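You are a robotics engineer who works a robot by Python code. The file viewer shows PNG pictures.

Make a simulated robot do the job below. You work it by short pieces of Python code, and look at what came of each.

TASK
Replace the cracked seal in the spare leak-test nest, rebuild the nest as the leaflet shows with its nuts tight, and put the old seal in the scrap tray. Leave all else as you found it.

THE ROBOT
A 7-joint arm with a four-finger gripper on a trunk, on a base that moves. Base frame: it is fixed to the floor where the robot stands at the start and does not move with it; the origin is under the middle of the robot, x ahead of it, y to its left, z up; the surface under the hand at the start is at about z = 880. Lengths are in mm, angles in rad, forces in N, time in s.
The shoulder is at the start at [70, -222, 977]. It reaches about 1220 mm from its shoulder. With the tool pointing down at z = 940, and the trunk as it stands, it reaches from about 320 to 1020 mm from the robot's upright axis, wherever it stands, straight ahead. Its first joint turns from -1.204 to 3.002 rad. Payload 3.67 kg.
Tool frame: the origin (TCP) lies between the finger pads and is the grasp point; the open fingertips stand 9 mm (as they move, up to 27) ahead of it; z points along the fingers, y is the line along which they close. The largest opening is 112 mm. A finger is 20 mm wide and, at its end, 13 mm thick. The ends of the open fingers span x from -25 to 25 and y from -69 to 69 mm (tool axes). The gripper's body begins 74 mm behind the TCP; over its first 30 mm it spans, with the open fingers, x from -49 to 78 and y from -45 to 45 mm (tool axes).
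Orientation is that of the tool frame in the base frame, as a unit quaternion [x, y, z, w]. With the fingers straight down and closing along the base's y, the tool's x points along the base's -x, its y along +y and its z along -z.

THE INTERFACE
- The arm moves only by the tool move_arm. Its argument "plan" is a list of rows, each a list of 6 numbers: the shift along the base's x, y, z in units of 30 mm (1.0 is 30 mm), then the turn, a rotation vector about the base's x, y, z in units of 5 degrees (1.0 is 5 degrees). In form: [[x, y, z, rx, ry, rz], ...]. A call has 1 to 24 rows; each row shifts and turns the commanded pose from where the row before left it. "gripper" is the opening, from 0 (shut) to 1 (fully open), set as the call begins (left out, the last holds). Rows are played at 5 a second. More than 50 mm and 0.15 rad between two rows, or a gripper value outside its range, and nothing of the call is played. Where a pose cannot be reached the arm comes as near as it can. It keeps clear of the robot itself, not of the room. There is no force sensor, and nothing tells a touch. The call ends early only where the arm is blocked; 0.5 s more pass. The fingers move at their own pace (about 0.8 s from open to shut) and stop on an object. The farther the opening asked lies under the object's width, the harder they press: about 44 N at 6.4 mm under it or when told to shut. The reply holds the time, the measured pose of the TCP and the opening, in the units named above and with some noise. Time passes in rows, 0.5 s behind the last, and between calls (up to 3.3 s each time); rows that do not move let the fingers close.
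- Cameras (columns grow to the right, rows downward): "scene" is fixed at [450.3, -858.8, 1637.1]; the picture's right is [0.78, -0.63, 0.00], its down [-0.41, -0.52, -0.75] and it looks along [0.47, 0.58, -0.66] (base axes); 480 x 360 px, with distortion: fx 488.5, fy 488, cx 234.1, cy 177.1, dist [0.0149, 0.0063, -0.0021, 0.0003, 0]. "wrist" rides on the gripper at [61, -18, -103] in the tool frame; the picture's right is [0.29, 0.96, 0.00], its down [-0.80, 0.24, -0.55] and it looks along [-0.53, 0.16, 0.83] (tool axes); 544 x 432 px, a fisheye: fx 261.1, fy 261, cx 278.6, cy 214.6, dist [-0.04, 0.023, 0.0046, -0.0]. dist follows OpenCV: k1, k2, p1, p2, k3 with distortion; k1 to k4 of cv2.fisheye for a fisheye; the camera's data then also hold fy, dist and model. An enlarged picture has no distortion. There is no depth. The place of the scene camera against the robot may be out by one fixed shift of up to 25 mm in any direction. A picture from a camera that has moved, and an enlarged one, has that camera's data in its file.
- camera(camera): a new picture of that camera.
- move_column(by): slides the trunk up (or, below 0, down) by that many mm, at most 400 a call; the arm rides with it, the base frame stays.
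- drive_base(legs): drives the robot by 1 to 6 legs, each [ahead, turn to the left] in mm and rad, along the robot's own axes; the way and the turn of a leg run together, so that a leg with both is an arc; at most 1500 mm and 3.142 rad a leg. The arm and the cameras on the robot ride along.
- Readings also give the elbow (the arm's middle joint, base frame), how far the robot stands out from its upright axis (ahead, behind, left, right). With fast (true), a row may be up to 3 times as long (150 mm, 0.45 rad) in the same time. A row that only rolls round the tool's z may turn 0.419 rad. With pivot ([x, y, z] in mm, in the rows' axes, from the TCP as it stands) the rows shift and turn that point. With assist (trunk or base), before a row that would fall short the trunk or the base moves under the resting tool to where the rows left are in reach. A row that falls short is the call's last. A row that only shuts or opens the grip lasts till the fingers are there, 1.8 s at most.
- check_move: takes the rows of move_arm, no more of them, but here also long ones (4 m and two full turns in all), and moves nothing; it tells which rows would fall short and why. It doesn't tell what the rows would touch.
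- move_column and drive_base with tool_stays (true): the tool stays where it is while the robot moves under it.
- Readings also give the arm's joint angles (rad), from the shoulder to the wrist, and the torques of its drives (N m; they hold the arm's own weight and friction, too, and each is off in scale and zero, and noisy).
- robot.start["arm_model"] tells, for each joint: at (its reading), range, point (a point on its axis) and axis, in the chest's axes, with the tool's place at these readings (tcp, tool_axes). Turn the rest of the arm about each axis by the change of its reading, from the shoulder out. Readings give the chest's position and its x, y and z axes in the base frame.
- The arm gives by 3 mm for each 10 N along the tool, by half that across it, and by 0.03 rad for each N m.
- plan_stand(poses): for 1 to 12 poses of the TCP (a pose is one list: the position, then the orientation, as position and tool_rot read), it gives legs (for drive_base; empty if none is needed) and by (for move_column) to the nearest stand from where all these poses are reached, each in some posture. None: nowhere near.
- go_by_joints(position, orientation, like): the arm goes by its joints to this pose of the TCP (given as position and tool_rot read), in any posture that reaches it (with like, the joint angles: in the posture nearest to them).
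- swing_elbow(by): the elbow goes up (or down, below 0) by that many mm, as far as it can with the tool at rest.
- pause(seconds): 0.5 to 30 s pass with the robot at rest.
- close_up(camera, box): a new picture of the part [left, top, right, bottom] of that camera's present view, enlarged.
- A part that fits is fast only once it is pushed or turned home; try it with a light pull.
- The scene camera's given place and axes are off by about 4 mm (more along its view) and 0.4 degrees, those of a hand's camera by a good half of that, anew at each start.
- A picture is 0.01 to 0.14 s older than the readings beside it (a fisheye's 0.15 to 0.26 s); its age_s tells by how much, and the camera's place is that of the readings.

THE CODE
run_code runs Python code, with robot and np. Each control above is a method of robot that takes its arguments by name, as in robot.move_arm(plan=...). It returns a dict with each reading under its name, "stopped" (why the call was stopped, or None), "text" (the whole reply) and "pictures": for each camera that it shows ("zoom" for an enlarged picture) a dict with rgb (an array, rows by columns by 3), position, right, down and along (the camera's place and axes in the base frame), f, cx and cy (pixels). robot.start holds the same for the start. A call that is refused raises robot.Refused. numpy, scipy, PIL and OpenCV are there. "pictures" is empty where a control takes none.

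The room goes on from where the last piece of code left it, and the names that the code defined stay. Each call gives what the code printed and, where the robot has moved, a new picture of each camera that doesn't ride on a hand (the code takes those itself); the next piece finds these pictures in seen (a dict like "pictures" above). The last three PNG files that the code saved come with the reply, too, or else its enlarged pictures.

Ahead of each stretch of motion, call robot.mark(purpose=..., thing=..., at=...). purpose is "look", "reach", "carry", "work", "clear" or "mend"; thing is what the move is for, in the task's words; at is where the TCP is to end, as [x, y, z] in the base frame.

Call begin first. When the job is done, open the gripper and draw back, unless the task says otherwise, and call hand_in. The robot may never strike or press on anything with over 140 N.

Request:
begin()

```text
The code runs in /workdir/runs/start0.
time_s: 0.0
position: [543.4, 329.0, 1055.2]
tool_rot: [0.0, 1.0, -0.001, -0.001]
grip_width: 112.1
joint angles: [2.056, -0.072, 1.66, 1.485, 2.051, 1.656, -1.541]
joint torques: [36.81, 13.73, 22.14, -6.72, 0.05, -0.08, 0.07]
elbow: [524.5, -146.8, 1221.7]
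trunk travel left (down, up): [-425.0, 415.0]
robot x, y, heading: [-2.2, -1.1, 0.006]
stands out: [627.0, 280.0, 408.0, 300.0]
chest position: [-0.9, 0.5, 977.4]
chest axes: [[1.0, 0.0, -0.0002], [0.0, 1.0, 0.0], [0.0002, 0.0, 1.0]]
at 0 s; pictures: scene
```

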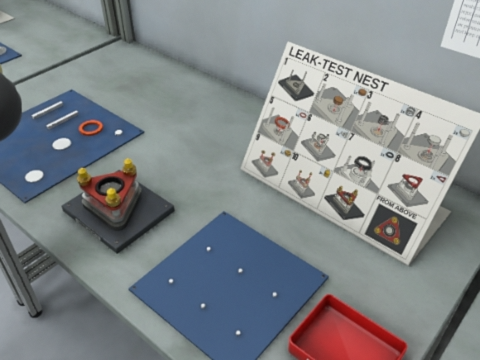

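```python
from PIL import Image
import json
print(robot.start.keys())
print(robot.start['text'])
print(robot.start['arm_model'])
def sv(p,name,s=1):
    im=Image.fromarray(np.asarray(p['rgb']).astype(np.uint8))
    if s!=1: im=im.resize((int(im.width*s),int(im.height*s)),Image.LANCZOS)
    im.save(name)
r=robot.close_up(camera='scene',box=[235,35,480,270]); print(r['text']); sv(r['pictures']['zoom'],'leaf.png')
print({k:v for k,v in r['pictures']['zoom'].items() if k!='rgb'}, r['pictures']['zoom']['rgb'].shape)
r=robot.close_up(camera='scene',box=[0,80,200,260]); sv(r['pictures']['zoom'],'parts.png')
r=robot.camera(camera='wrist'); sv(r['pictures']['wrist'],'w.png',2)
print({k:v for k,v in r['pictures']['wrist'].items() if k!='rgb'})
```

```text
dict_keys(['stopped', 'text', 'time_s', 'position', 'tool_rot', 'grip_width', 'joint angles', 'joint torques', 'elbow', 'trunk travel left (down, up)', 'robot x, y, heading', 'stands out', 'chest position', 'chest axes', 'pictures', 'arm_model'])
time_s: 0.0
position: [543.4, 329.0, 1055.2]
tool_rot: [0.0, 1.0, -0.001, -0.001]
grip_width: 112.1
joint angles: [2.056, -0.072, 1.66, 1.485, 2.051, 1.656, -1.541]
joint torques: [36.81, 13.73, 22.14, -6.72, 0.05, -0.08, 0.07]
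elbow: [524.5, -146.8, 1221.7]
trunk travel left (down, up): [-425.0, 415.0]
robot x, y, heading: [-2.2, -1.1, 0.006]
stands out: [627.0, 280.0, 408.0, 300.0]
chest position: [-0.9, 0.5, 977.4]
chest axes: [[1.0, 0.0, -0.0002], [0.0, 1.0, 0.0], [0.0002, 0.0, 1.0]]
{'at': [2.05513, -0.07191, 1.65911, 1.4851, 2.05006, 1.65562, -1.54182], 'range': [[-1.15192, 2.96706], [-0.40143, 2.56563], [-2.56563, 2.56563], [0.03491, 2.51327], [-2.86234, 2.86234], [-2.00713, 2.00713], [-3.00197, 3.00197]], 'point': [[69.8, -136.1, 0.1], [69.8, -221.4, 0.1], [207.5, -210.2, 72.6], [525.0, -147.7, 243.3], [553.0, 4.8, 273.0], [543.7, 329.9, 300.5], [543.7, 329.9, 245.5]], 'axis': [[0.0, -1.0, 0.0], [0.4658, 0.0, -0.8849], [0.8826, 0.0719, 0.4646], [-0.4584, -0.0879, 0.8844], [-0.0285, 0.996, 0.0842], [-0.9996, -0.0287, 0.0006], [-0.0005, -0.0006, -1.0]], 'slides': [False, False, False, False, False, False, False], 'tcp': [543.6, 329.8, 79.0], 'tool_axes': [[-1.0, 0.0003, 0.0005], [0.0003, 1.0, -0.0006], [-0.0005, -0.0006, -1.0]]}
1.53 times; it has an f, cx and cy of its own
{'position': array([ 450.3, -858.8, 1637.1]), 'right': array([ 0.7799, -0.6259,  0.    ]), 'down': array([-0.4148, -0.5168, -0.7489]), 'along': array([ 0.4687,  0.5841, -0.6627]), 'f': 745.4, 'cx': 102.0, 'cy': 216.3, 'age_s': 0.038} (358, 480, 3)
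{'position': array([ 482.3,  311.2, 1158.8]), 'right': array([-2.871e-01,  9.579e-01,  2.000e-04]), 'down': array([0.7986, 0.2392, 0.5523]), 'along': array([ 0.529 ,  0.1587, -0.8337]), 'f': 261.1, 'cx': 278.6, 'cy': 214.6, 'fy': 261.0, 'dist': array([-0.04  ,  0.023 ,  0.0046, -0.    ]), 'model': 'fisheye', 'age_s': 0.209}
at 0 s; pictures: leaf.png, parts.png, w.png
```

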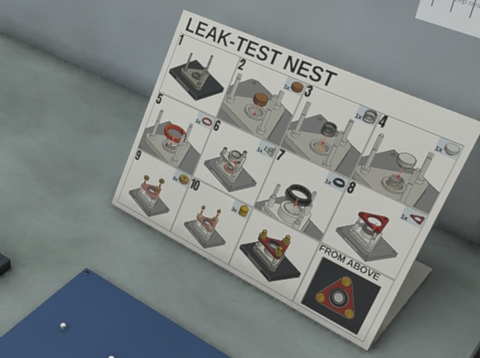

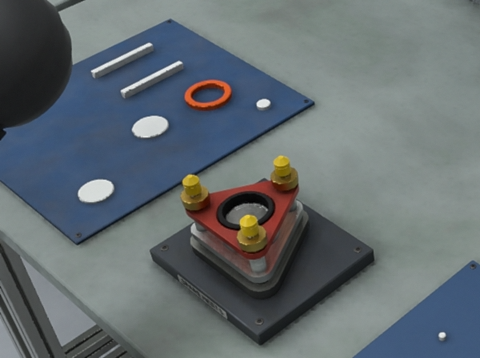

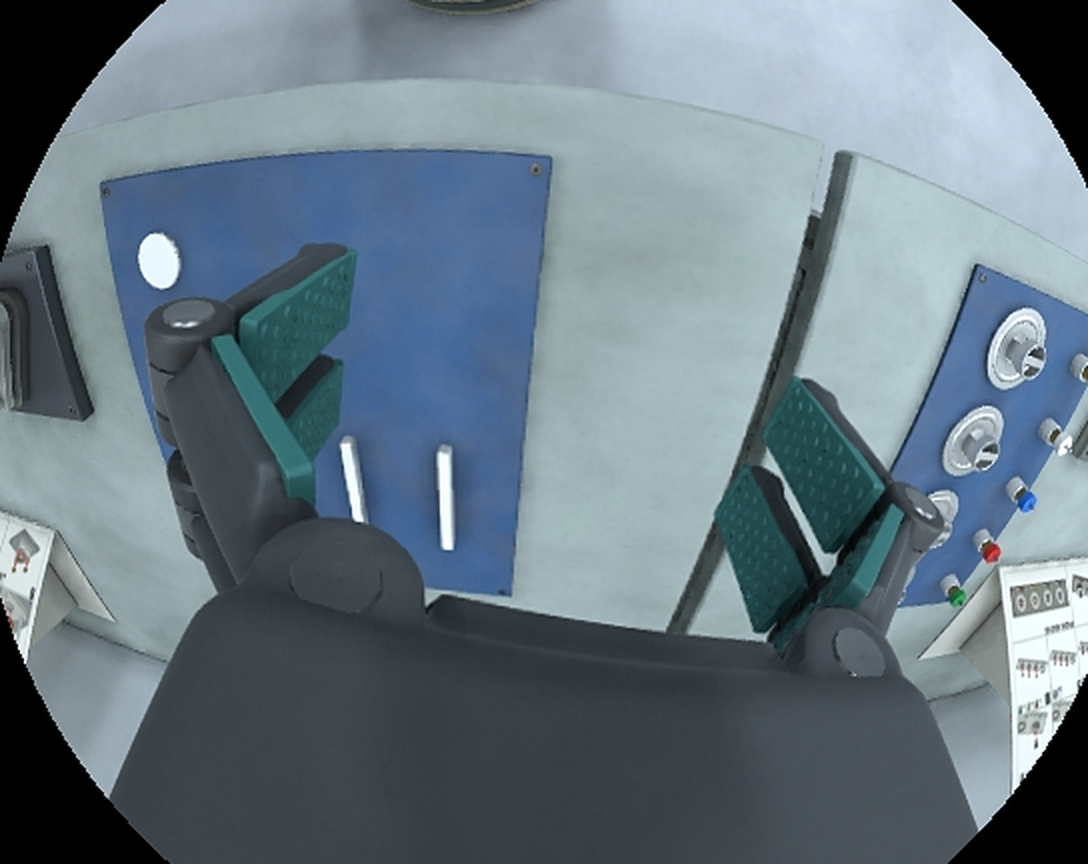

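```python
def zoom(box,name=None,cam='scene',s=2):
    r=robot.close_up(camera=cam,box=box); p=r['pictures']['zoom']
    if name: sv(p,name,s)
    return p
zoom([270,55,370,130],'a.png'); zoom([345,80,470,175],'b.png'); zoom([250,95,350,170],'c.png')
```

```text
at 0 s; pictures: a.png, b.png, c.png
```

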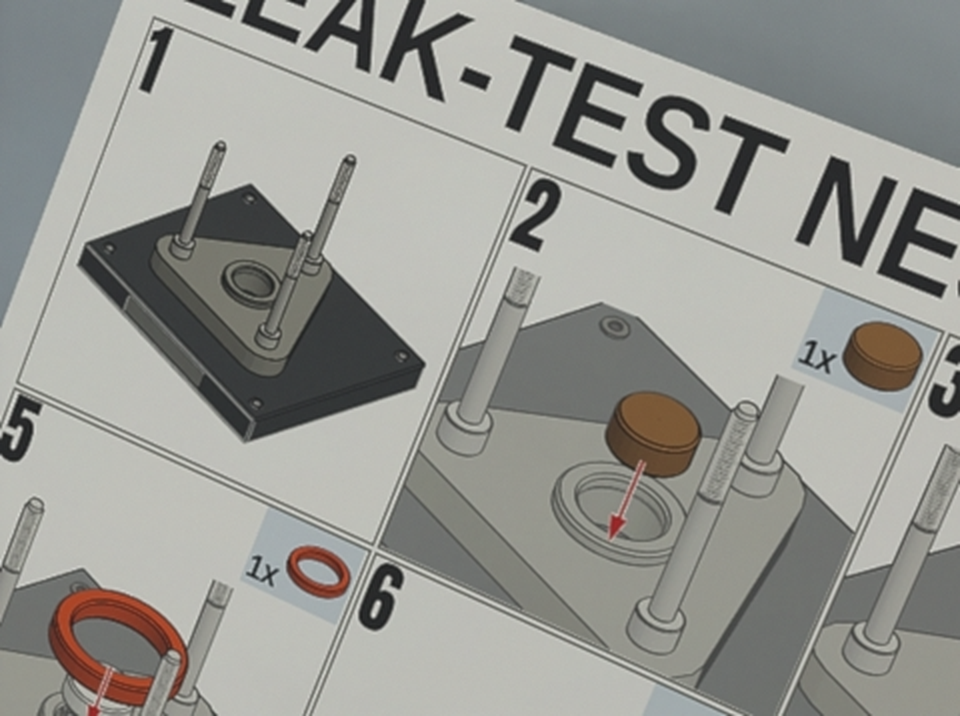

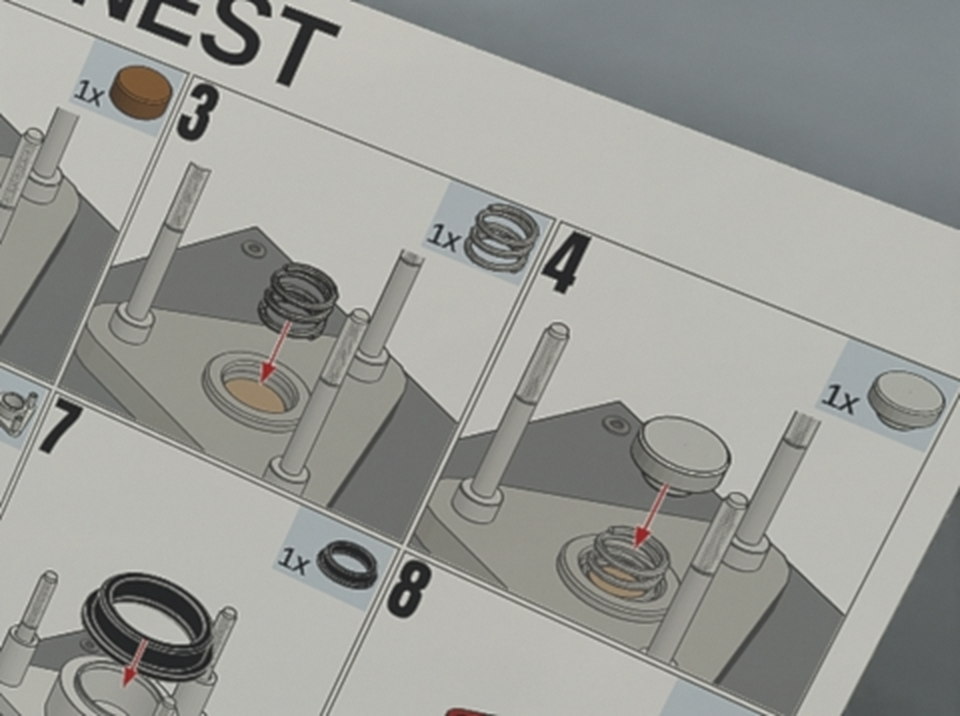

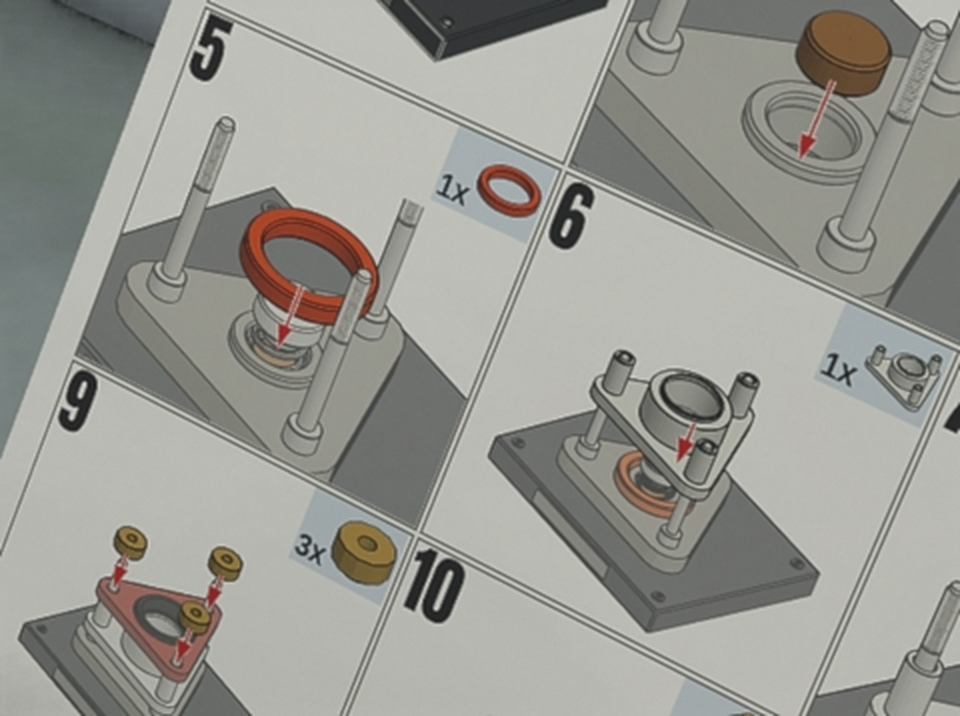

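```python
zoom([335,140,445,220],'a.png'); zoom([240,140,340,215],'b.png'); zoom([315,175,425,260],'c.png')
```

```text
at 0 s; pictures: a.png, b.png, c.png
```

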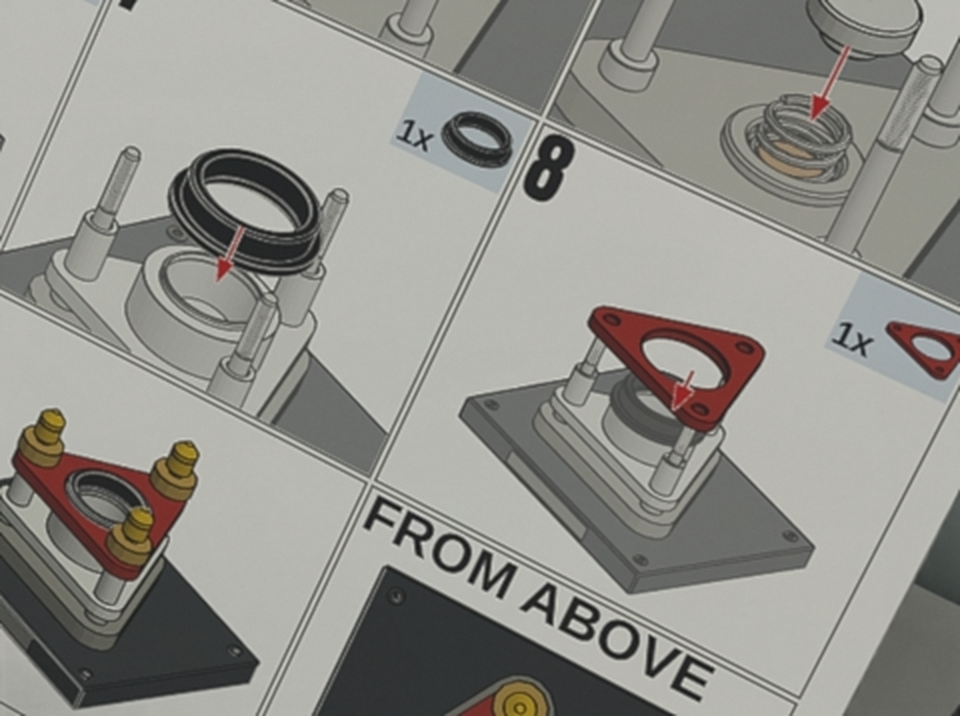

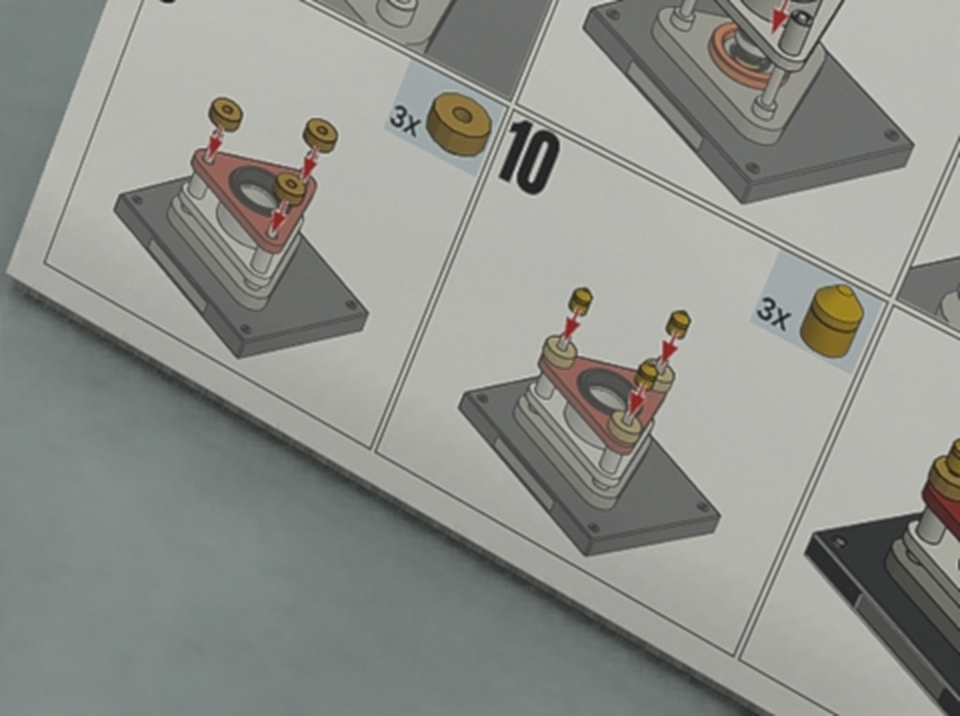

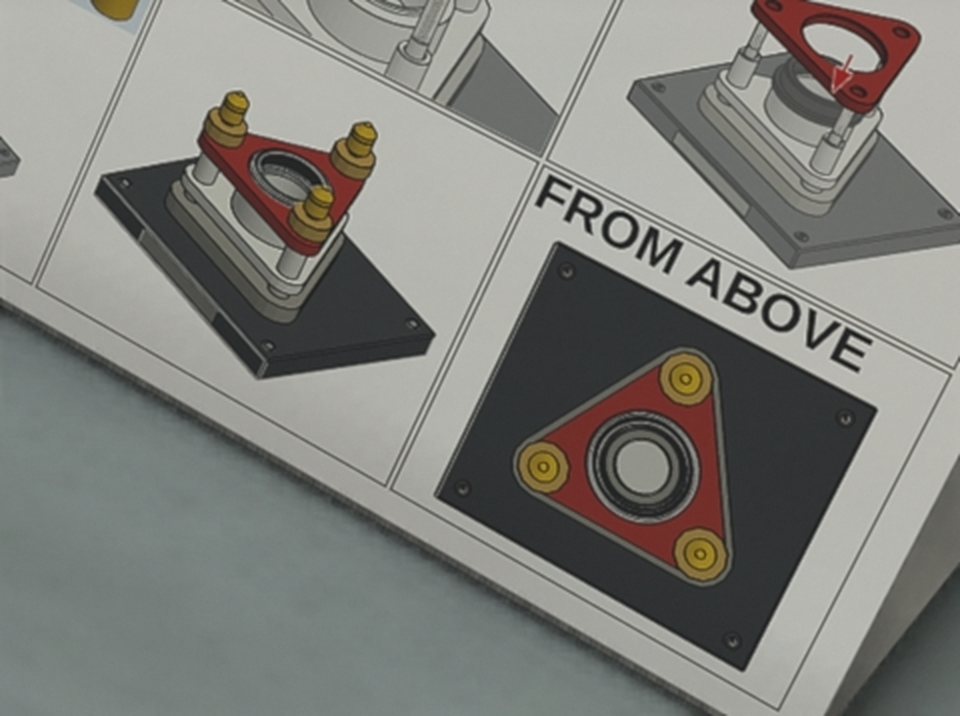

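```python
zoom([60,150,180,255],'a.png',s=2.5); zoom([10,90,150,195],'b.png'); zoom([120,205,420,360],'c.png')
```

```text
at 0 s; pictures: a.png, b.png, c.png
```

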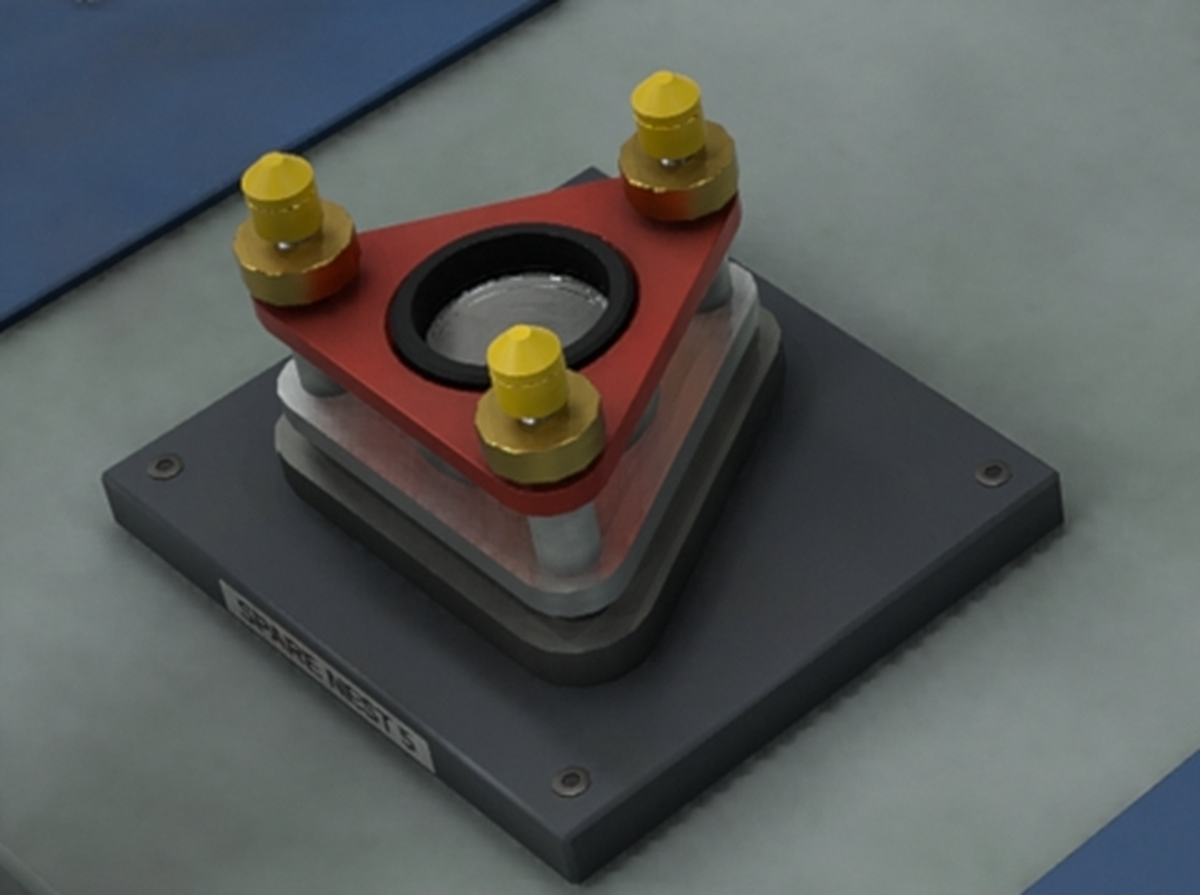

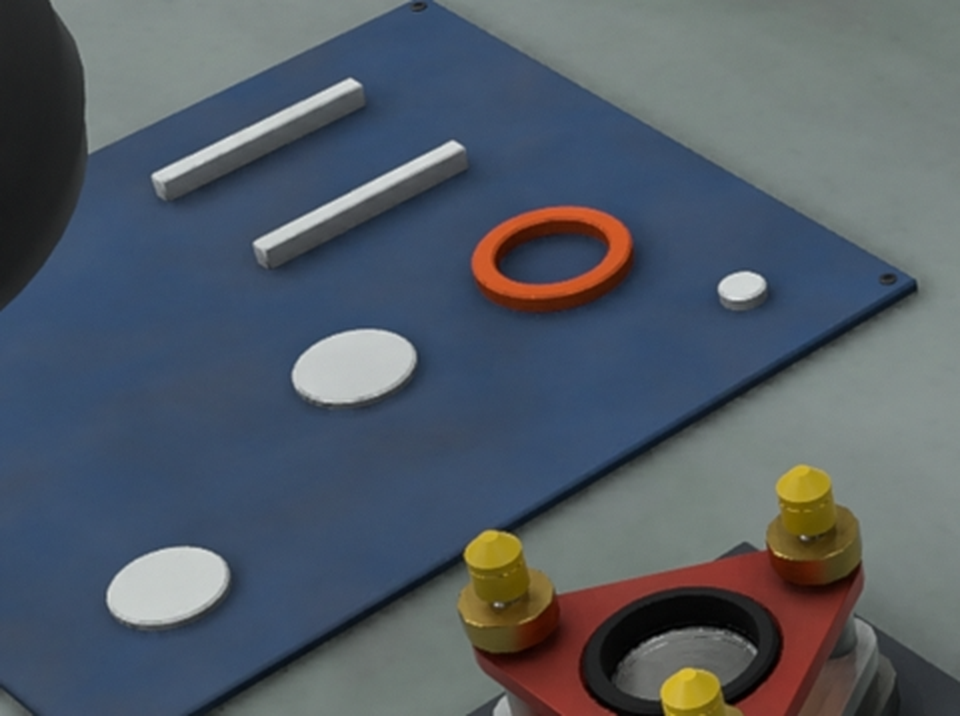

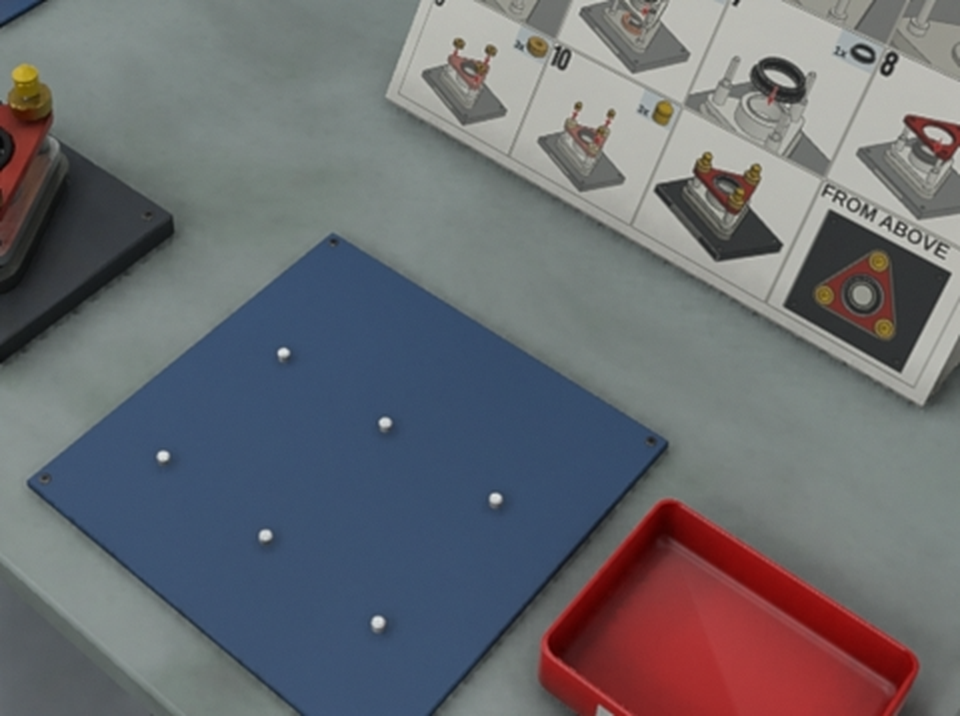

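```python
import cv2, time
from scipy.spatial.transform import Rotation as Rot
from scipy.optimize import least_squares
from PIL import ImageDraw
np.set_printoptions(precision=2,suppress=True,linewidth=160)
def axes(p): return np.array([p['right'],p['down'],p['along']],float)
def proj(p,P):
    P=np.atleast_2d(np.array(P,float)); c=(P-np.array(p['position']))@axes(p).T
    f=p['f']; fy=p.get('fy',f)
    if p.get('model')=='fisheye':
        r=np.hypot(c[:,0],c[:,1]); th=np.arctan2(r,c[:,2]); k=p['dist']
        td=th*(1+k[0]*th**2+k[1]*th**4+k[2]*th**6+k[3]*th**8); s=td/np.maximum(r,1e-9)
        return np.c_[f*c[:,0]*s+p['cx'],fy*c[:,1]*s+p['cy']]
    x=c[:,0]/c[:,2]; y=c[:,1]/c[:,2]
    if p.get('dist') is not None:
        k1,k2,p1,p2,k3=p['dist']; r2=x*x+y*y; d=1+k1*r2+k2*r2**2+k3*r2**3
        x,y=x*d+2*p1*x*y+p2*(r2+2*x*x), y*d+p1*(r2+2*y*y)+2*p2*x*y
    return np.c_[f*x+p['cx'],fy*y+p['cy']]
def ray(p,uv):
    f=p['f']; fy=p.get('fy',f); K=np.array([[f,0,p['cx']],[0,fy,p['cy']],[0,0,1.]])
    u=np.array(uv,float).reshape(1,1,2)
    if p.get('model')=='fisheye':
        x=(uv[0]-p['cx'])/f; y=(uv[1]-p['cy'])/fy; td=np.hypot(x,y); th=td; k=p['dist']
        for _ in range(30): th=td/(1+k[0]*th**2+k[1]*th**4+k[2]*th**6+k[3]*th**8)
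        c=np.array([x/max(td,1e-9)*np.sin(th),y/max(td,1e-9)*np.sin(th),np.cos(th)])
    else:
        d=p.get('dist'); xy=cv2.undistortPoints(u,K,None if d is None else np.array(d,float)).ravel(); c=np.r_[xy,1]
    d=c@axes(p); return d/np.linalg.norm(d)
def hit(p,uv,z):
    d=ray(p,uv); o=np.array(p['position'],float); return o+d*(z-o[2])/d[2]
def un(uv,s): return ((uv[0]+.5)/s-.5,(uv[1]+.5)/s-.5)
S0=robot.start['pictures']['scene']
print({k:v for k,v in S0.items() if k!='rgb'})
zn=zoom([60,150,180,255]); zl=zoom([10,90,150,195]); zr=zoom([120,205,420,360])
for n,uv in dict(c1=(118,522),c2=(578,882),c3=(1063,520)).items(): print(n,hit(zn,un(uv,2.5),880))
for z in (892,894,896):
  for n,uv in dict(c1=(102,476),c2=(570,842),c3=(1058,473),c4=(592,167)).items(): print(z,n,hit(zn,un(uv,2.5),z))
for z in (960,970,980,990):
  print(z,[hit(zn,un(uv,2.5),z) for uv in [(277,158),(665,76),(524,331)]])
for n,uv in dict(seal=(552,252),small=(742,287),d1=(354,365),d2=(168,585),b1a=(158,178),b1b=(357,84),b2a=(259,246),b2b=(459,146),corner=(915,283)).items(): print(n,hit(zl,un(uv,2),887))
for uv in [(283,353),(385,423),(495,498),(163,456),(265,535),(378,622)]: print('peg',hit(zr,un(uv,2),890))
for uv in [(670,500),(918,660),(540,645)]: print('tray',hit(zr,un(uv,2),910))
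for uv in [(388,98),(922,404)]: print('leaf',hit(zr,un(uv,2),880))
```

```text
{'position': array([ 450.3, -858.8, 1637.1]), 'right': array([ 0.78, -0.63,  0.  ]), 'down': array([-0.41, -0.52, -0.75]), 'along': array([ 0.47,  0.58, -0.66]), 'f': 488.5, 'cx': 234.1, 'cy': 177.1, 'fy': 488.0, 'dist': array([ 0.01,  0.01, -0.  ,  0.  ,  0.  ]), 'model': 'radial', 'age_s': 0.038}
c1 [627.67 -47.13 880.  ]
c2 [ 661.77 -225.    880.  ]
c3 [ 815.43 -196.9   880.  ]
892 c1 [628.57 -42.09 892.  ]
892 c2 [ 662.75 -223.29  892.  ]
892 c3 [ 817.89 -192.65  892.  ]
892 c4 [783.98 -12.79 892.  ]
894 c1 [628.09 -44.28 894.  ]
894 c2 [ 662.18 -225.    894.  ]
894 c3 [ 816.91 -194.44  894.  ]
894 c4 [783.08 -15.06 894.  ]
896 c1 [627.61 -46.47 896.  ]
896 c2 [ 661.61 -226.7   896.  ]
896 c3 [ 815.92 -196.23  896.  ]
896 c4 [782.19 -17.33 896.  ]
960 [array([693.73, -37.58, 960.  ]), array([785.59, -69.84, 960.  ]), array([ 711.48, -133.38,  960.  ])]
970 [array([690.14, -49.71, 970.  ]), array([780.64, -81.49, 970.  ]), array([ 707.62, -144.1 ,  970.  ])]
980 [array([686.54, -61.83, 980.  ]), array([775.68, -93.15, 980.  ]), array([ 703.76, -154.81,  980.  ])]
990 [array([682.95, -73.96, 990.  ]), array([ 770.73, -104.8 ,  990.  ]), array([ 699.9 , -165.52,  990.  ])]
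seal [812.15 191.71 887.  ]
small [858.03 125.85 887.  ]
d1 [722.99 172.19 887.  ]
d2 [622.07  95.97 887.  ]
b1a [713.35 335.03 887.  ]
b1b [803.24 349.85 887.  ]
b2a [725.94 265.95 887.  ]
b2b [816.05 281.48 887.  ]
corner [910.5   87.01 887.  ]
peg [ 805.41 -334.35  890.  ]
peg [ 820.57 -415.42  890.  ]
peg [ 835.8  -495.38  890.  ]
peg [ 704.88 -353.1   890.  ]
peg [ 719.67 -433.51  890.  ]
peg [ 734.8  -514.47  890.  ]
tray [ 899.86 -566.48  910.  ]
tray [ 926.64 -711.11  910.  ]
tray [ 783.35 -585.45  910.  ]
leaf [1017.36 -178.41  880.  ]
leaf [1088.96 -602.53  880.  ]
at 0 s; pictures: 014_zoom.png, 015_zoom.png, 016_zoom.png
```

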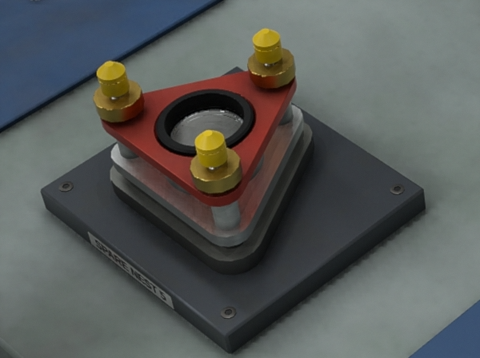

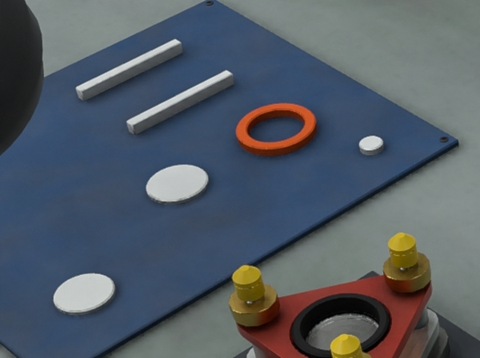

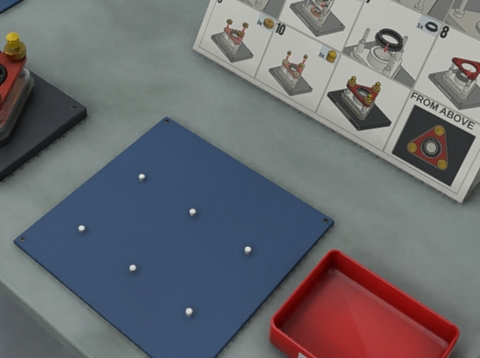

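```python
W0=robot.camera(camera='wrist')['pictures']['wrist']
wa=zoom([0,70,130,230],'a.png','wrist'); wb=zoom([150,190,290,310],'b.png','wrist'); wc=zoom([340,170,490,340],'c.png','wrist')
for p in (wa,wb,wc): print({k:v for k,v in p.items() if k!='rgb'},p['rgb'].shape)
```

```text
{'position': array([ 482.3,  311.2, 1158.8]), 'right': array([-0.29,  0.96,  0.  ]), 'down': array([0.8 , 0.24, 0.55]), 'along': array([ 0.53,  0.16, -0.83]), 'f': 242.1, 'cx': 519.0, 'cy': 519.0, 'age_s': 0.209} (544, 544, 3)
{'position': array([ 482.3,  311.2, 1158.8]), 'right': array([-0.29,  0.96,  0.  ]), 'down': array([0.8 , 0.24, 0.55]), 'along': array([ 0.53,  0.16, -0.83]), 'f': 877.0, 'cx': 503.4, 'cy': 130.7, 'age_s': 0.209} (544, 544, 3)
{'position': array([ 482.3,  311.2, 1158.8]), 'right': array([-0.29,  0.96,  0.  ]), 'down': array([0.8 , 0.24, 0.55]), 'along': array([ 0.53,  0.16, -0.83]), 'f': 559.6, 'cx': -135.9, 'cy': 134.5, 'age_s': 0.209} (544, 544, 3)
at 0 s; pictures: a.png, b.png, c.png
```

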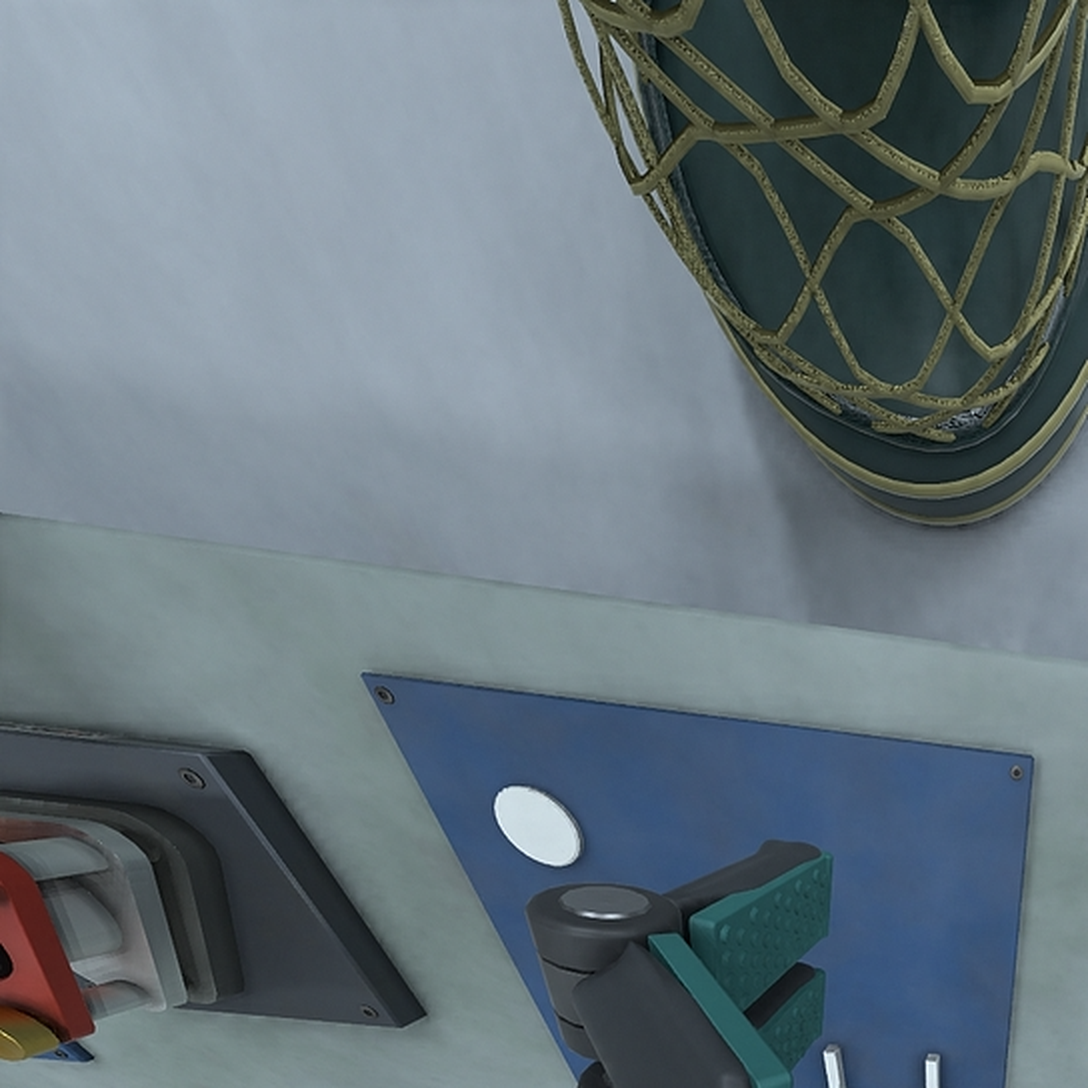

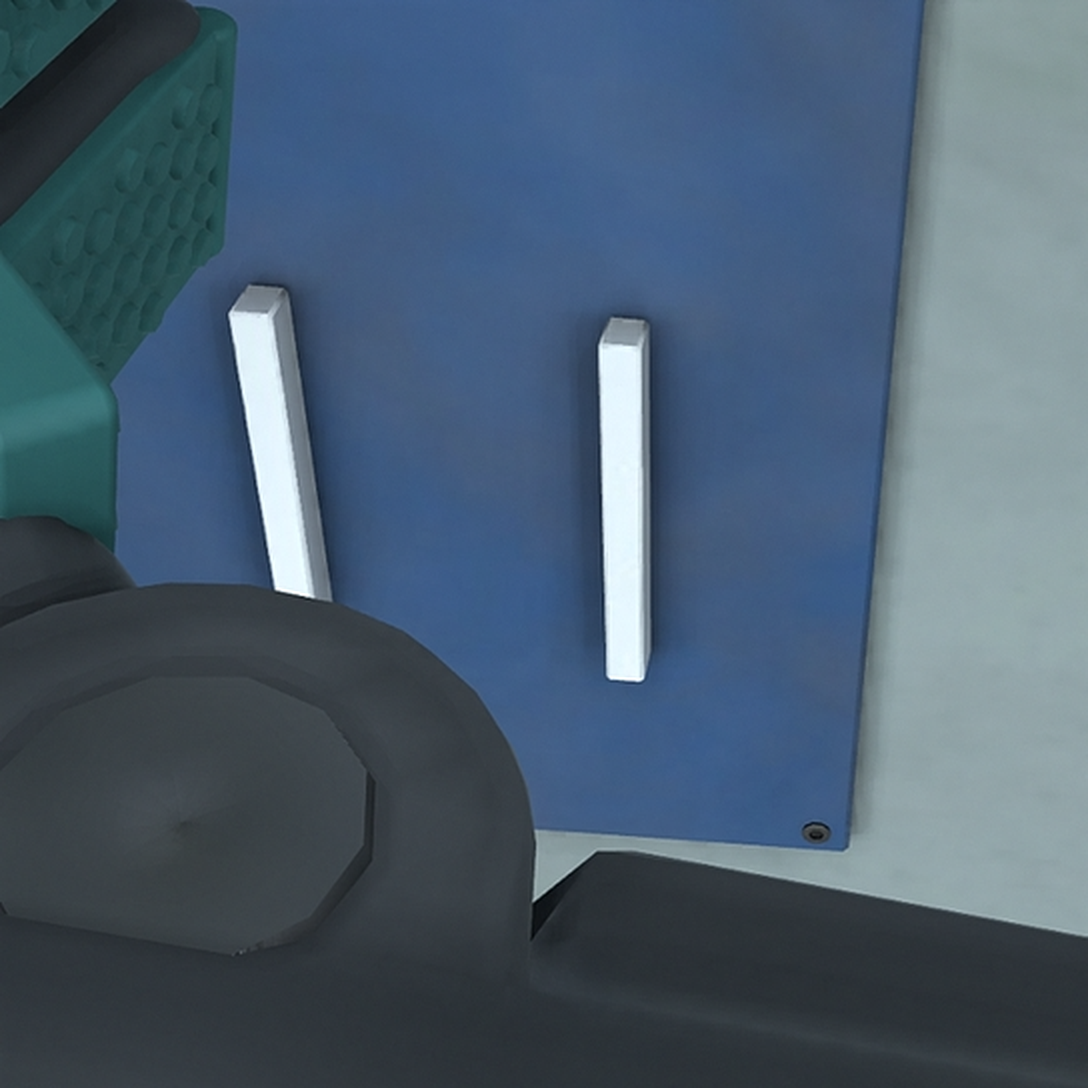

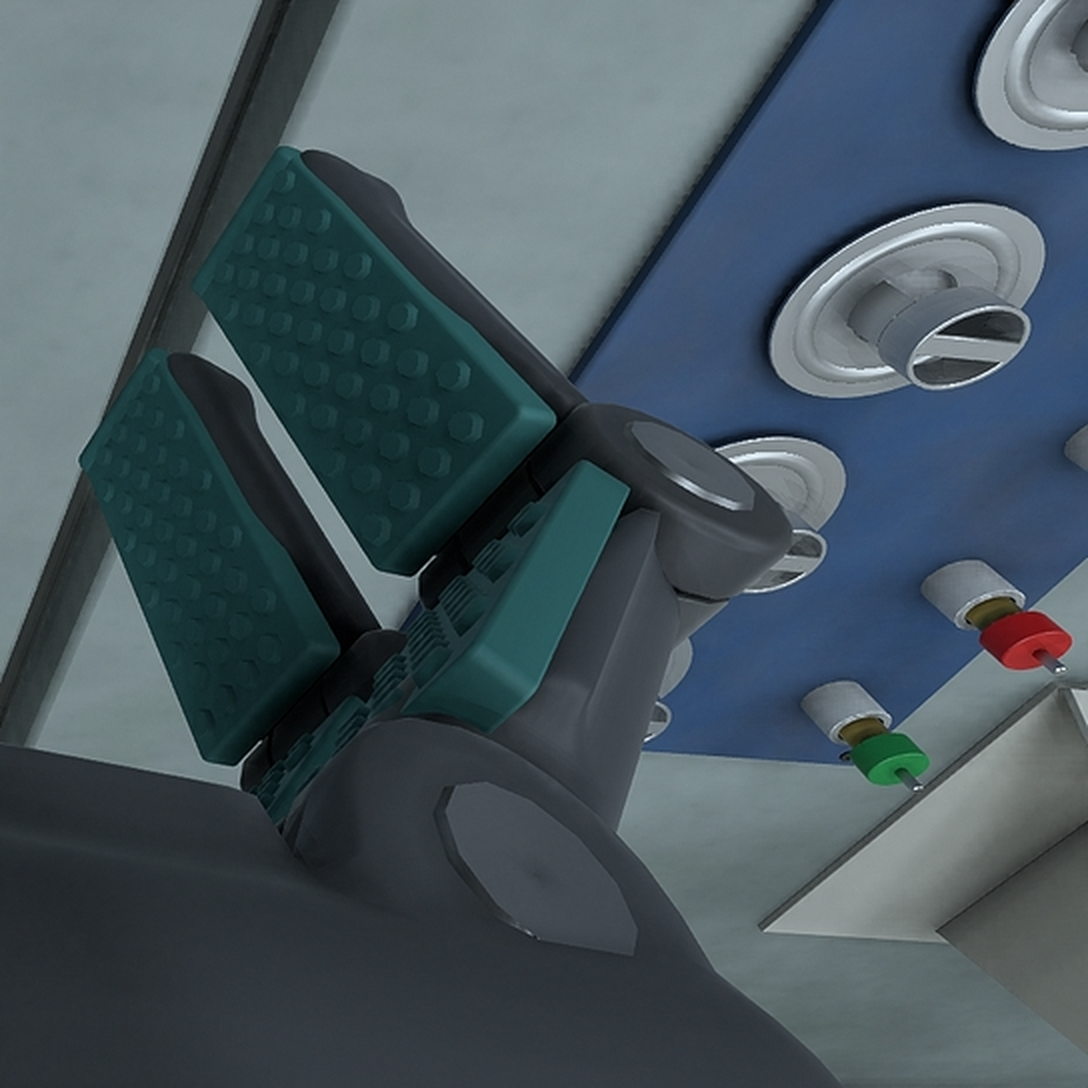

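```python
def pose(r): return np.array(r['position'],float), Rot.from_quat(r['tool_rot'])
P0,R0=pose(robot.start)
def to_tool_ray(p,uv,P,R):
    return R.inv().apply(np.array(p['position'])-P), R.inv().apply(ray(p,uv))
def plane(o,d,ax,v): return o+d*(v-o[ax])/d[ax]
for n,uv in dict(a=(280,148),b=(193,288),c=(150,350),d=(82,462),e=(520,408),f=(375,565),g=(303,648),h=(207,760)).items():
    o,d=to_tool_ray(wc,un(uv,2),P0,R0); print(n,plane(o,d,1,56))
for n,uv,p in [('knuckle',(692,465),wc),('base',(535,875),wc),('knuckleL',(605,902),wa),('baseL',(182,825),wb)]:
    o,d=to_tool_ray(p,un(uv,2),P0,R0); print(n,[plane(o,d,0,x) for x in (25,27,30,33)])
for n,uv in dict(a=(832,855),b=(829,930),c=(824,970),d=(822,1035)).items():
    o,d=to_tool_ray(wa,un(uv,2),P0,R0); print(n,plane(o,d,1,-56))
def tri(obs):
    A=np.zeros((3,3));b=np.zeros(3)
    for p,uv in obs:
        d=ray(p,uv);M=np.eye(3)-np.outer(d,d);A+=M;b+=M@np.array(p['position'])
    X=np.linalg.solve(A,b)
    return X,[np.round(np.linalg.norm(np.cross(X-np.array(p['position']),ray(p,uv))),2) for p,uv in obs]
print('d2',tri([(wa,un((537,826),2)),(zl,un((168,585),2))]))
print('nest screw',tri([(wa,un((191,777),2)),(zn,un((165,465),2.5))]))
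print('mat screw',tri([(wb,un((816,832),2)),(zl,un((418,7),2))]))
print('bar1 a',tri([(wb,un((621,345),2)),(zl,un((158,178),2))]))
print('bar1 b',tri([(wb,un((625,680),2)),(zl,un((357,82),2))]))
print('bar2 a',tri([(wb,un((250,313),2)),(zl,un((259,246),2))]))
```

```text
a [24.37 56.    5.4 ]
b [ 5.34 56.    4.93]
c [-4.71 56.    5.47]
d [-23.5   56.     4.77]
e [ 24.92  56.   -38.35]
f [  6.45  56.   -38.14]
g [ -4.68  56.   -38.36]
h [-21.86  56.   -38.81]
knuckle [array([ 25.  ,  70.12, -40.41]), array([ 27.  ,  65.27, -43.88]), array([ 30.  ,  57.99, -49.09]), array([ 33. ,  50.7, -54.3])]
base [array([ 25.  ,  29.07, -77.9 ]), array([ 27.  ,  26.47, -79.31]), array([ 30.  ,  22.58, -81.42]), array([ 33.  ,  18.69, -83.53])]
knuckleL [array([ 25.  , -67.31, -39.59]), array([ 27.  , -64.59, -43.1 ]), array([ 30.  , -60.52, -48.38]), array([ 33.  , -56.45, -53.66])]
baseL [array([ 25.  , -26.43, -77.64]), array([ 27.  , -25.97, -79.06]), array([ 30.  , -25.27, -81.19]), array([ 33.  , -24.58, -83.33])]
a [ 21.91 -56.    13.67]
b [  2.46 -56.    14.85]
c [ -8.26 -56.    12.89]
d [-30.73 -56.    14.49]
d2 (array([609.75,  79.72, 895.62]), [np.float64(10.21), np.float64(10.21)])
nest screw (array([629.39, -65.17, 902.93]), [np.float64(10.26), np.float64(10.26)])
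mat screw (array([837.09, 370.33, 888.76]), [np.float64(10.65), np.float64(10.65)])
bar1 a (array([697.44, 300.06, 900.87]), [np.float64(11.2), np.float64(11.2)])
bar1 b (array([787.56, 316.66, 898.86]), [np.float64(10.9), np.float64(10.9)])
bar2 a (array([709.76, 233.22, 900.81]), [np.float64(11.11), np.float64(11.11)])
at 0 s; pictures: none, as the robot has not moved
```

```python
RD=Rot.from_quat([0,1,0,0])
def RY(deg): return Rot.from_euler('z',deg,degrees=True)*RD
cmdP,cmdR=P0.copy(),R0
LOG=[]; last=robot.start
def rows_for(way,P,R,step=42.,astep=0.13,ease=True):
    # way: list of (pos, rot); rows follow the polyline, with a soft start and end
    pts=[(np.array(P,float),R)]+[(np.array(p,float),r) for p,r in way]
    rows=[]
    for (pa,ra),(pb,rb) in zip(pts[:-1],pts[1:]):
        rv=(rb*ra.inv()).as_rotvec(); n=max(1,int(np.ceil(max(np.linalg.norm(pb-pa)/step,np.linalg.norm(rv)/astep)-1e-6)))
        rows+=[list(np.r_[(pb-pa)/30/n,np.degrees(rv)/5/n])]*n
    return rows
def play(rows,grip=None,**kw):
    global cmdP,cmdR,last
    a=dict(plan=[[float(v) for v in r] for r in rows],**kw)
    if grip is not None: a['gripper']=float(np.clip(grip/112.,0,1))
    r=robot.move_arm(**a); last=r
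    for q in rows:
        cmdP=cmdP+np.array(q[:3])*30; cmdR=Rot.from_rotvec(np.radians(np.array(q[3:])*5))*cmdR
    LOG.append((cmdP.copy(),cmdR,{k:v for k,v in r.items() if k!='pictures'}))
    return r
def yaw_of(R): return (R*RD.inv()).as_euler('xyz',degrees=True)
def rep(r=None,tag=''):
    r=r or last; P,R=pose(r)
    print(tag,'t',r['time_s'],'pos',P,'err',P-cmdP,'rpy',yaw_of(R),'grip',r['grip_width'],'stop',r['stopped'])
    print('    q',np.array(r['joint angles']),'tau',np.array(r['joint torques']))
def go(way,grip=None,step=42.,astep=0.13,quiet=False):
    rows=rows_for(way,cmdP,cmdR,step,astep)
    while rows:
        r=play(rows[:24],grip); rows=rows[24:]
        if r['stopped']: print('STOPPED',r['text']); break
    if not quiet: rep(r)
    return r
def check(way):
    r=robot.check_move(plan=[[float(v) for v in q] for q in rows_for(way,cmdP,cmdR,1e4,1.5)]); print(r['text'])
check([([690,-60,1060],RY(0)),([810,-340,930],RY(0)),([830,-520,920],RY(0)),([850,-660,950],RY(0)),([700,-100,1050],RY(0)),([760,300,930],RY(0)),([810,190,915],RY(0))])
robot.mark(purpose='reach',thing='first cap',at=[685,-70,1050])
r=go([([620,140,1060],RY(0))]); print(r['text']); print(r['pictures'].keys())
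V={}
def wshot(key,name=None):
    r=robot.camera(camera='wrist'); p=r['pictures']['wrist']; V[key]=(p,r)
    if name: sv(p,name,2)
    return p
wshot('w1','a.png')
```

```text
would fall short: row 4 (row 4: joint 7 at its end (1 is at the shoulder); short by 48.0 mm and 0.0 rad; another posture of the arm reaches the last pose; with assist the robot looks for a place from which the rows are in reach)
 t 1.5 pos [ 621.6  140.3 1060.4] err [1.6 0.3 0.4] rpy [0.   0.11 0.  ] grip 112.1 stop None
    q [ 2.02  0.27  1.64  1.67  2.02  1.71 -1.7 ] tau [40.44  6.71 22.49 -6.9   0.07 -0.01  0.11]
time_s: 1.5
position: [621.6, 140.3, 1060.4]
tool_rot: [0.0, 1.0, 0.0, -0.001]
grip_width: 112.1
joint angles: [2.018, 0.272, 1.642, 1.669, 2.023, 1.707, -1.698]
joint torques: [40.44, 6.71, 22.49, -6.9, 0.07, -0.01, 0.11]
elbow: [531.3, -327.2, 1202.4]
joints allow a turn about the tool's z of: [5.236, -1.396]
trunk travel left (down, up): [-425.0, 415.0]
robot x, y, heading: [-2.2, -1.1, 0.006]
stands out: [671.0, 280.0, 300.0, 398.0]
chest position: [-1.0, 0.8, 977.4]
chest axes: [[1.0, 0.0003, -0.0001], [-0.0003, 1.0, -0.0003], [0.0001, 0.0003, 1.0]]
dict_keys([])
at 2 s; pictures: scene, a.png
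```

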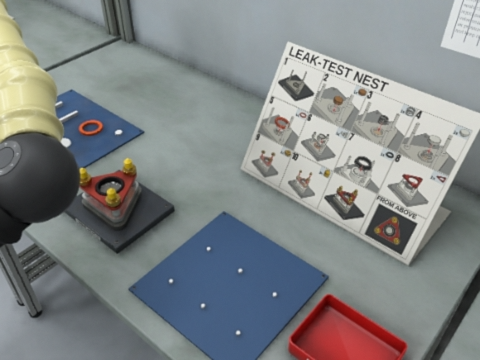

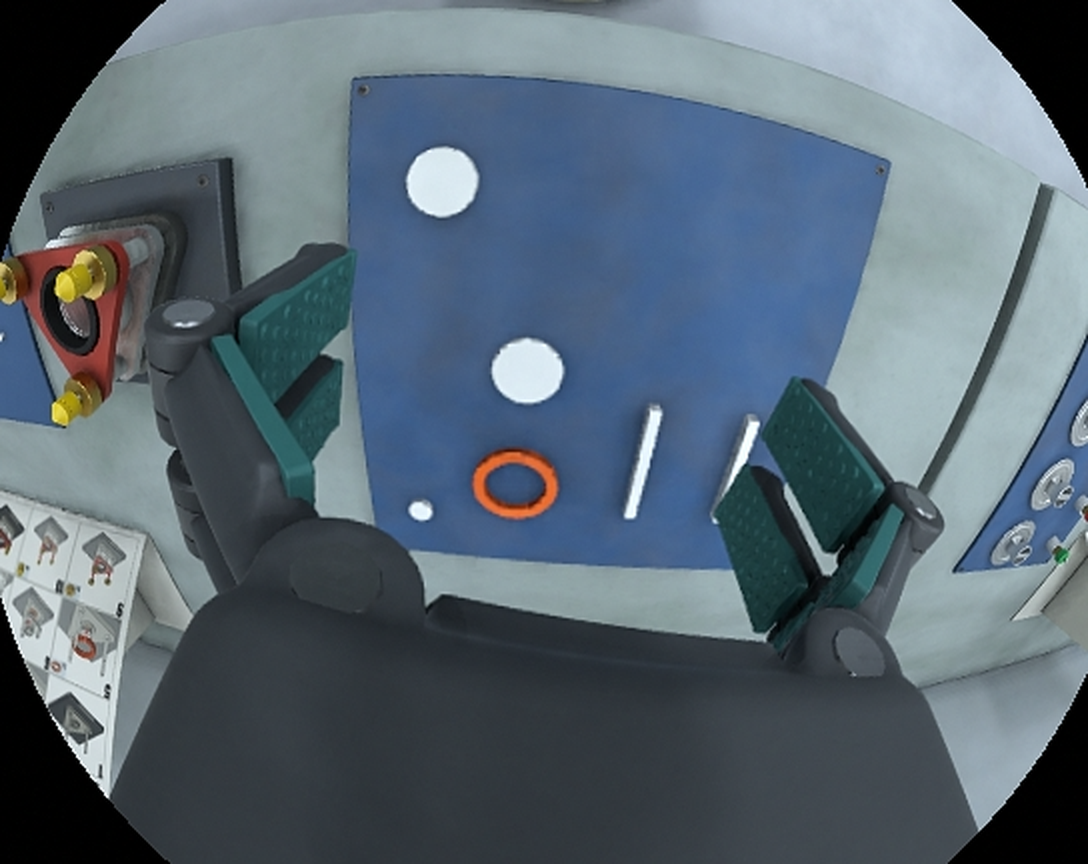

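```python
def wz(P,half,name=None,s=2,cam='wrist',base=None):
    # enlarged picture round a point of the room
    b=base or (robot.camera(camera=cam)['pictures'][cam])
    u=proj(b,P)[0]; H,W=b['rgb'].shape[:2]
    box=[max(0,u[0]-half),max(0,u[1]-half),min(W,u[0]+half),min(H,u[1]+half)]
    r=robot.close_up(camera=cam,box=[int(round(v)) for v in box]); p=r['pictures']['zoom']
    if name: sv(p,name,s)
    return p
rs=[robot.camera(camera='wrist') for i in range(6)]
print(rs[0].keys())
for r in rs: print(r.get('position'),r.get('tool_rot'),r['pictures']['wrist']['position'],list(r['pictures']['wrist']['along']))
w1=V['w1'][0]
Z1={}
Z1['nest']=zoom([0,70,130,230],'a.png','wrist')
Z1['seal']=zoom([190,160,340,280],'b.png','wrist')
Z1['d2']=zoom([165,25,265,125],'c.png','wrist')
Z1['bars']=zoom([295,185,395,285],None,'wrist')
Z1['scr']=zoom([400,50,480,130],None,'wrist')
```

```text
dict_keys(['stopped', 'text', 'taken', 'pictures'])
None None [ 560.8  120.7 1163.8] [np.float64(0.5302), np.float64(0.1622), np.float64(-0.8323)]
None None [ 560.8  120.7 1163.8] [np.float64(0.5302), np.float64(0.1622), np.float64(-0.8323)]
None None [ 560.8  120.7 1163.8] [np.float64(0.5302), np.float64(0.1622), np.float64(-0.8323)]
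None None [ 560.8  120.7 1163.8] [np.float64(0.5302), np.float64(0.1622), np.float64(-0.8323)]
None None [ 560.8  120.7 1163.8] [np.float64(0.5302), np.float64(0.1622), np.float64(-0.8323)]
None None [ 560.8  120.7 1163.8] [np.float64(0.5302), np.float64(0.1622), np.float64(-0.8323)]
at 2 s; pictures: a.png, b.png, c.png
```

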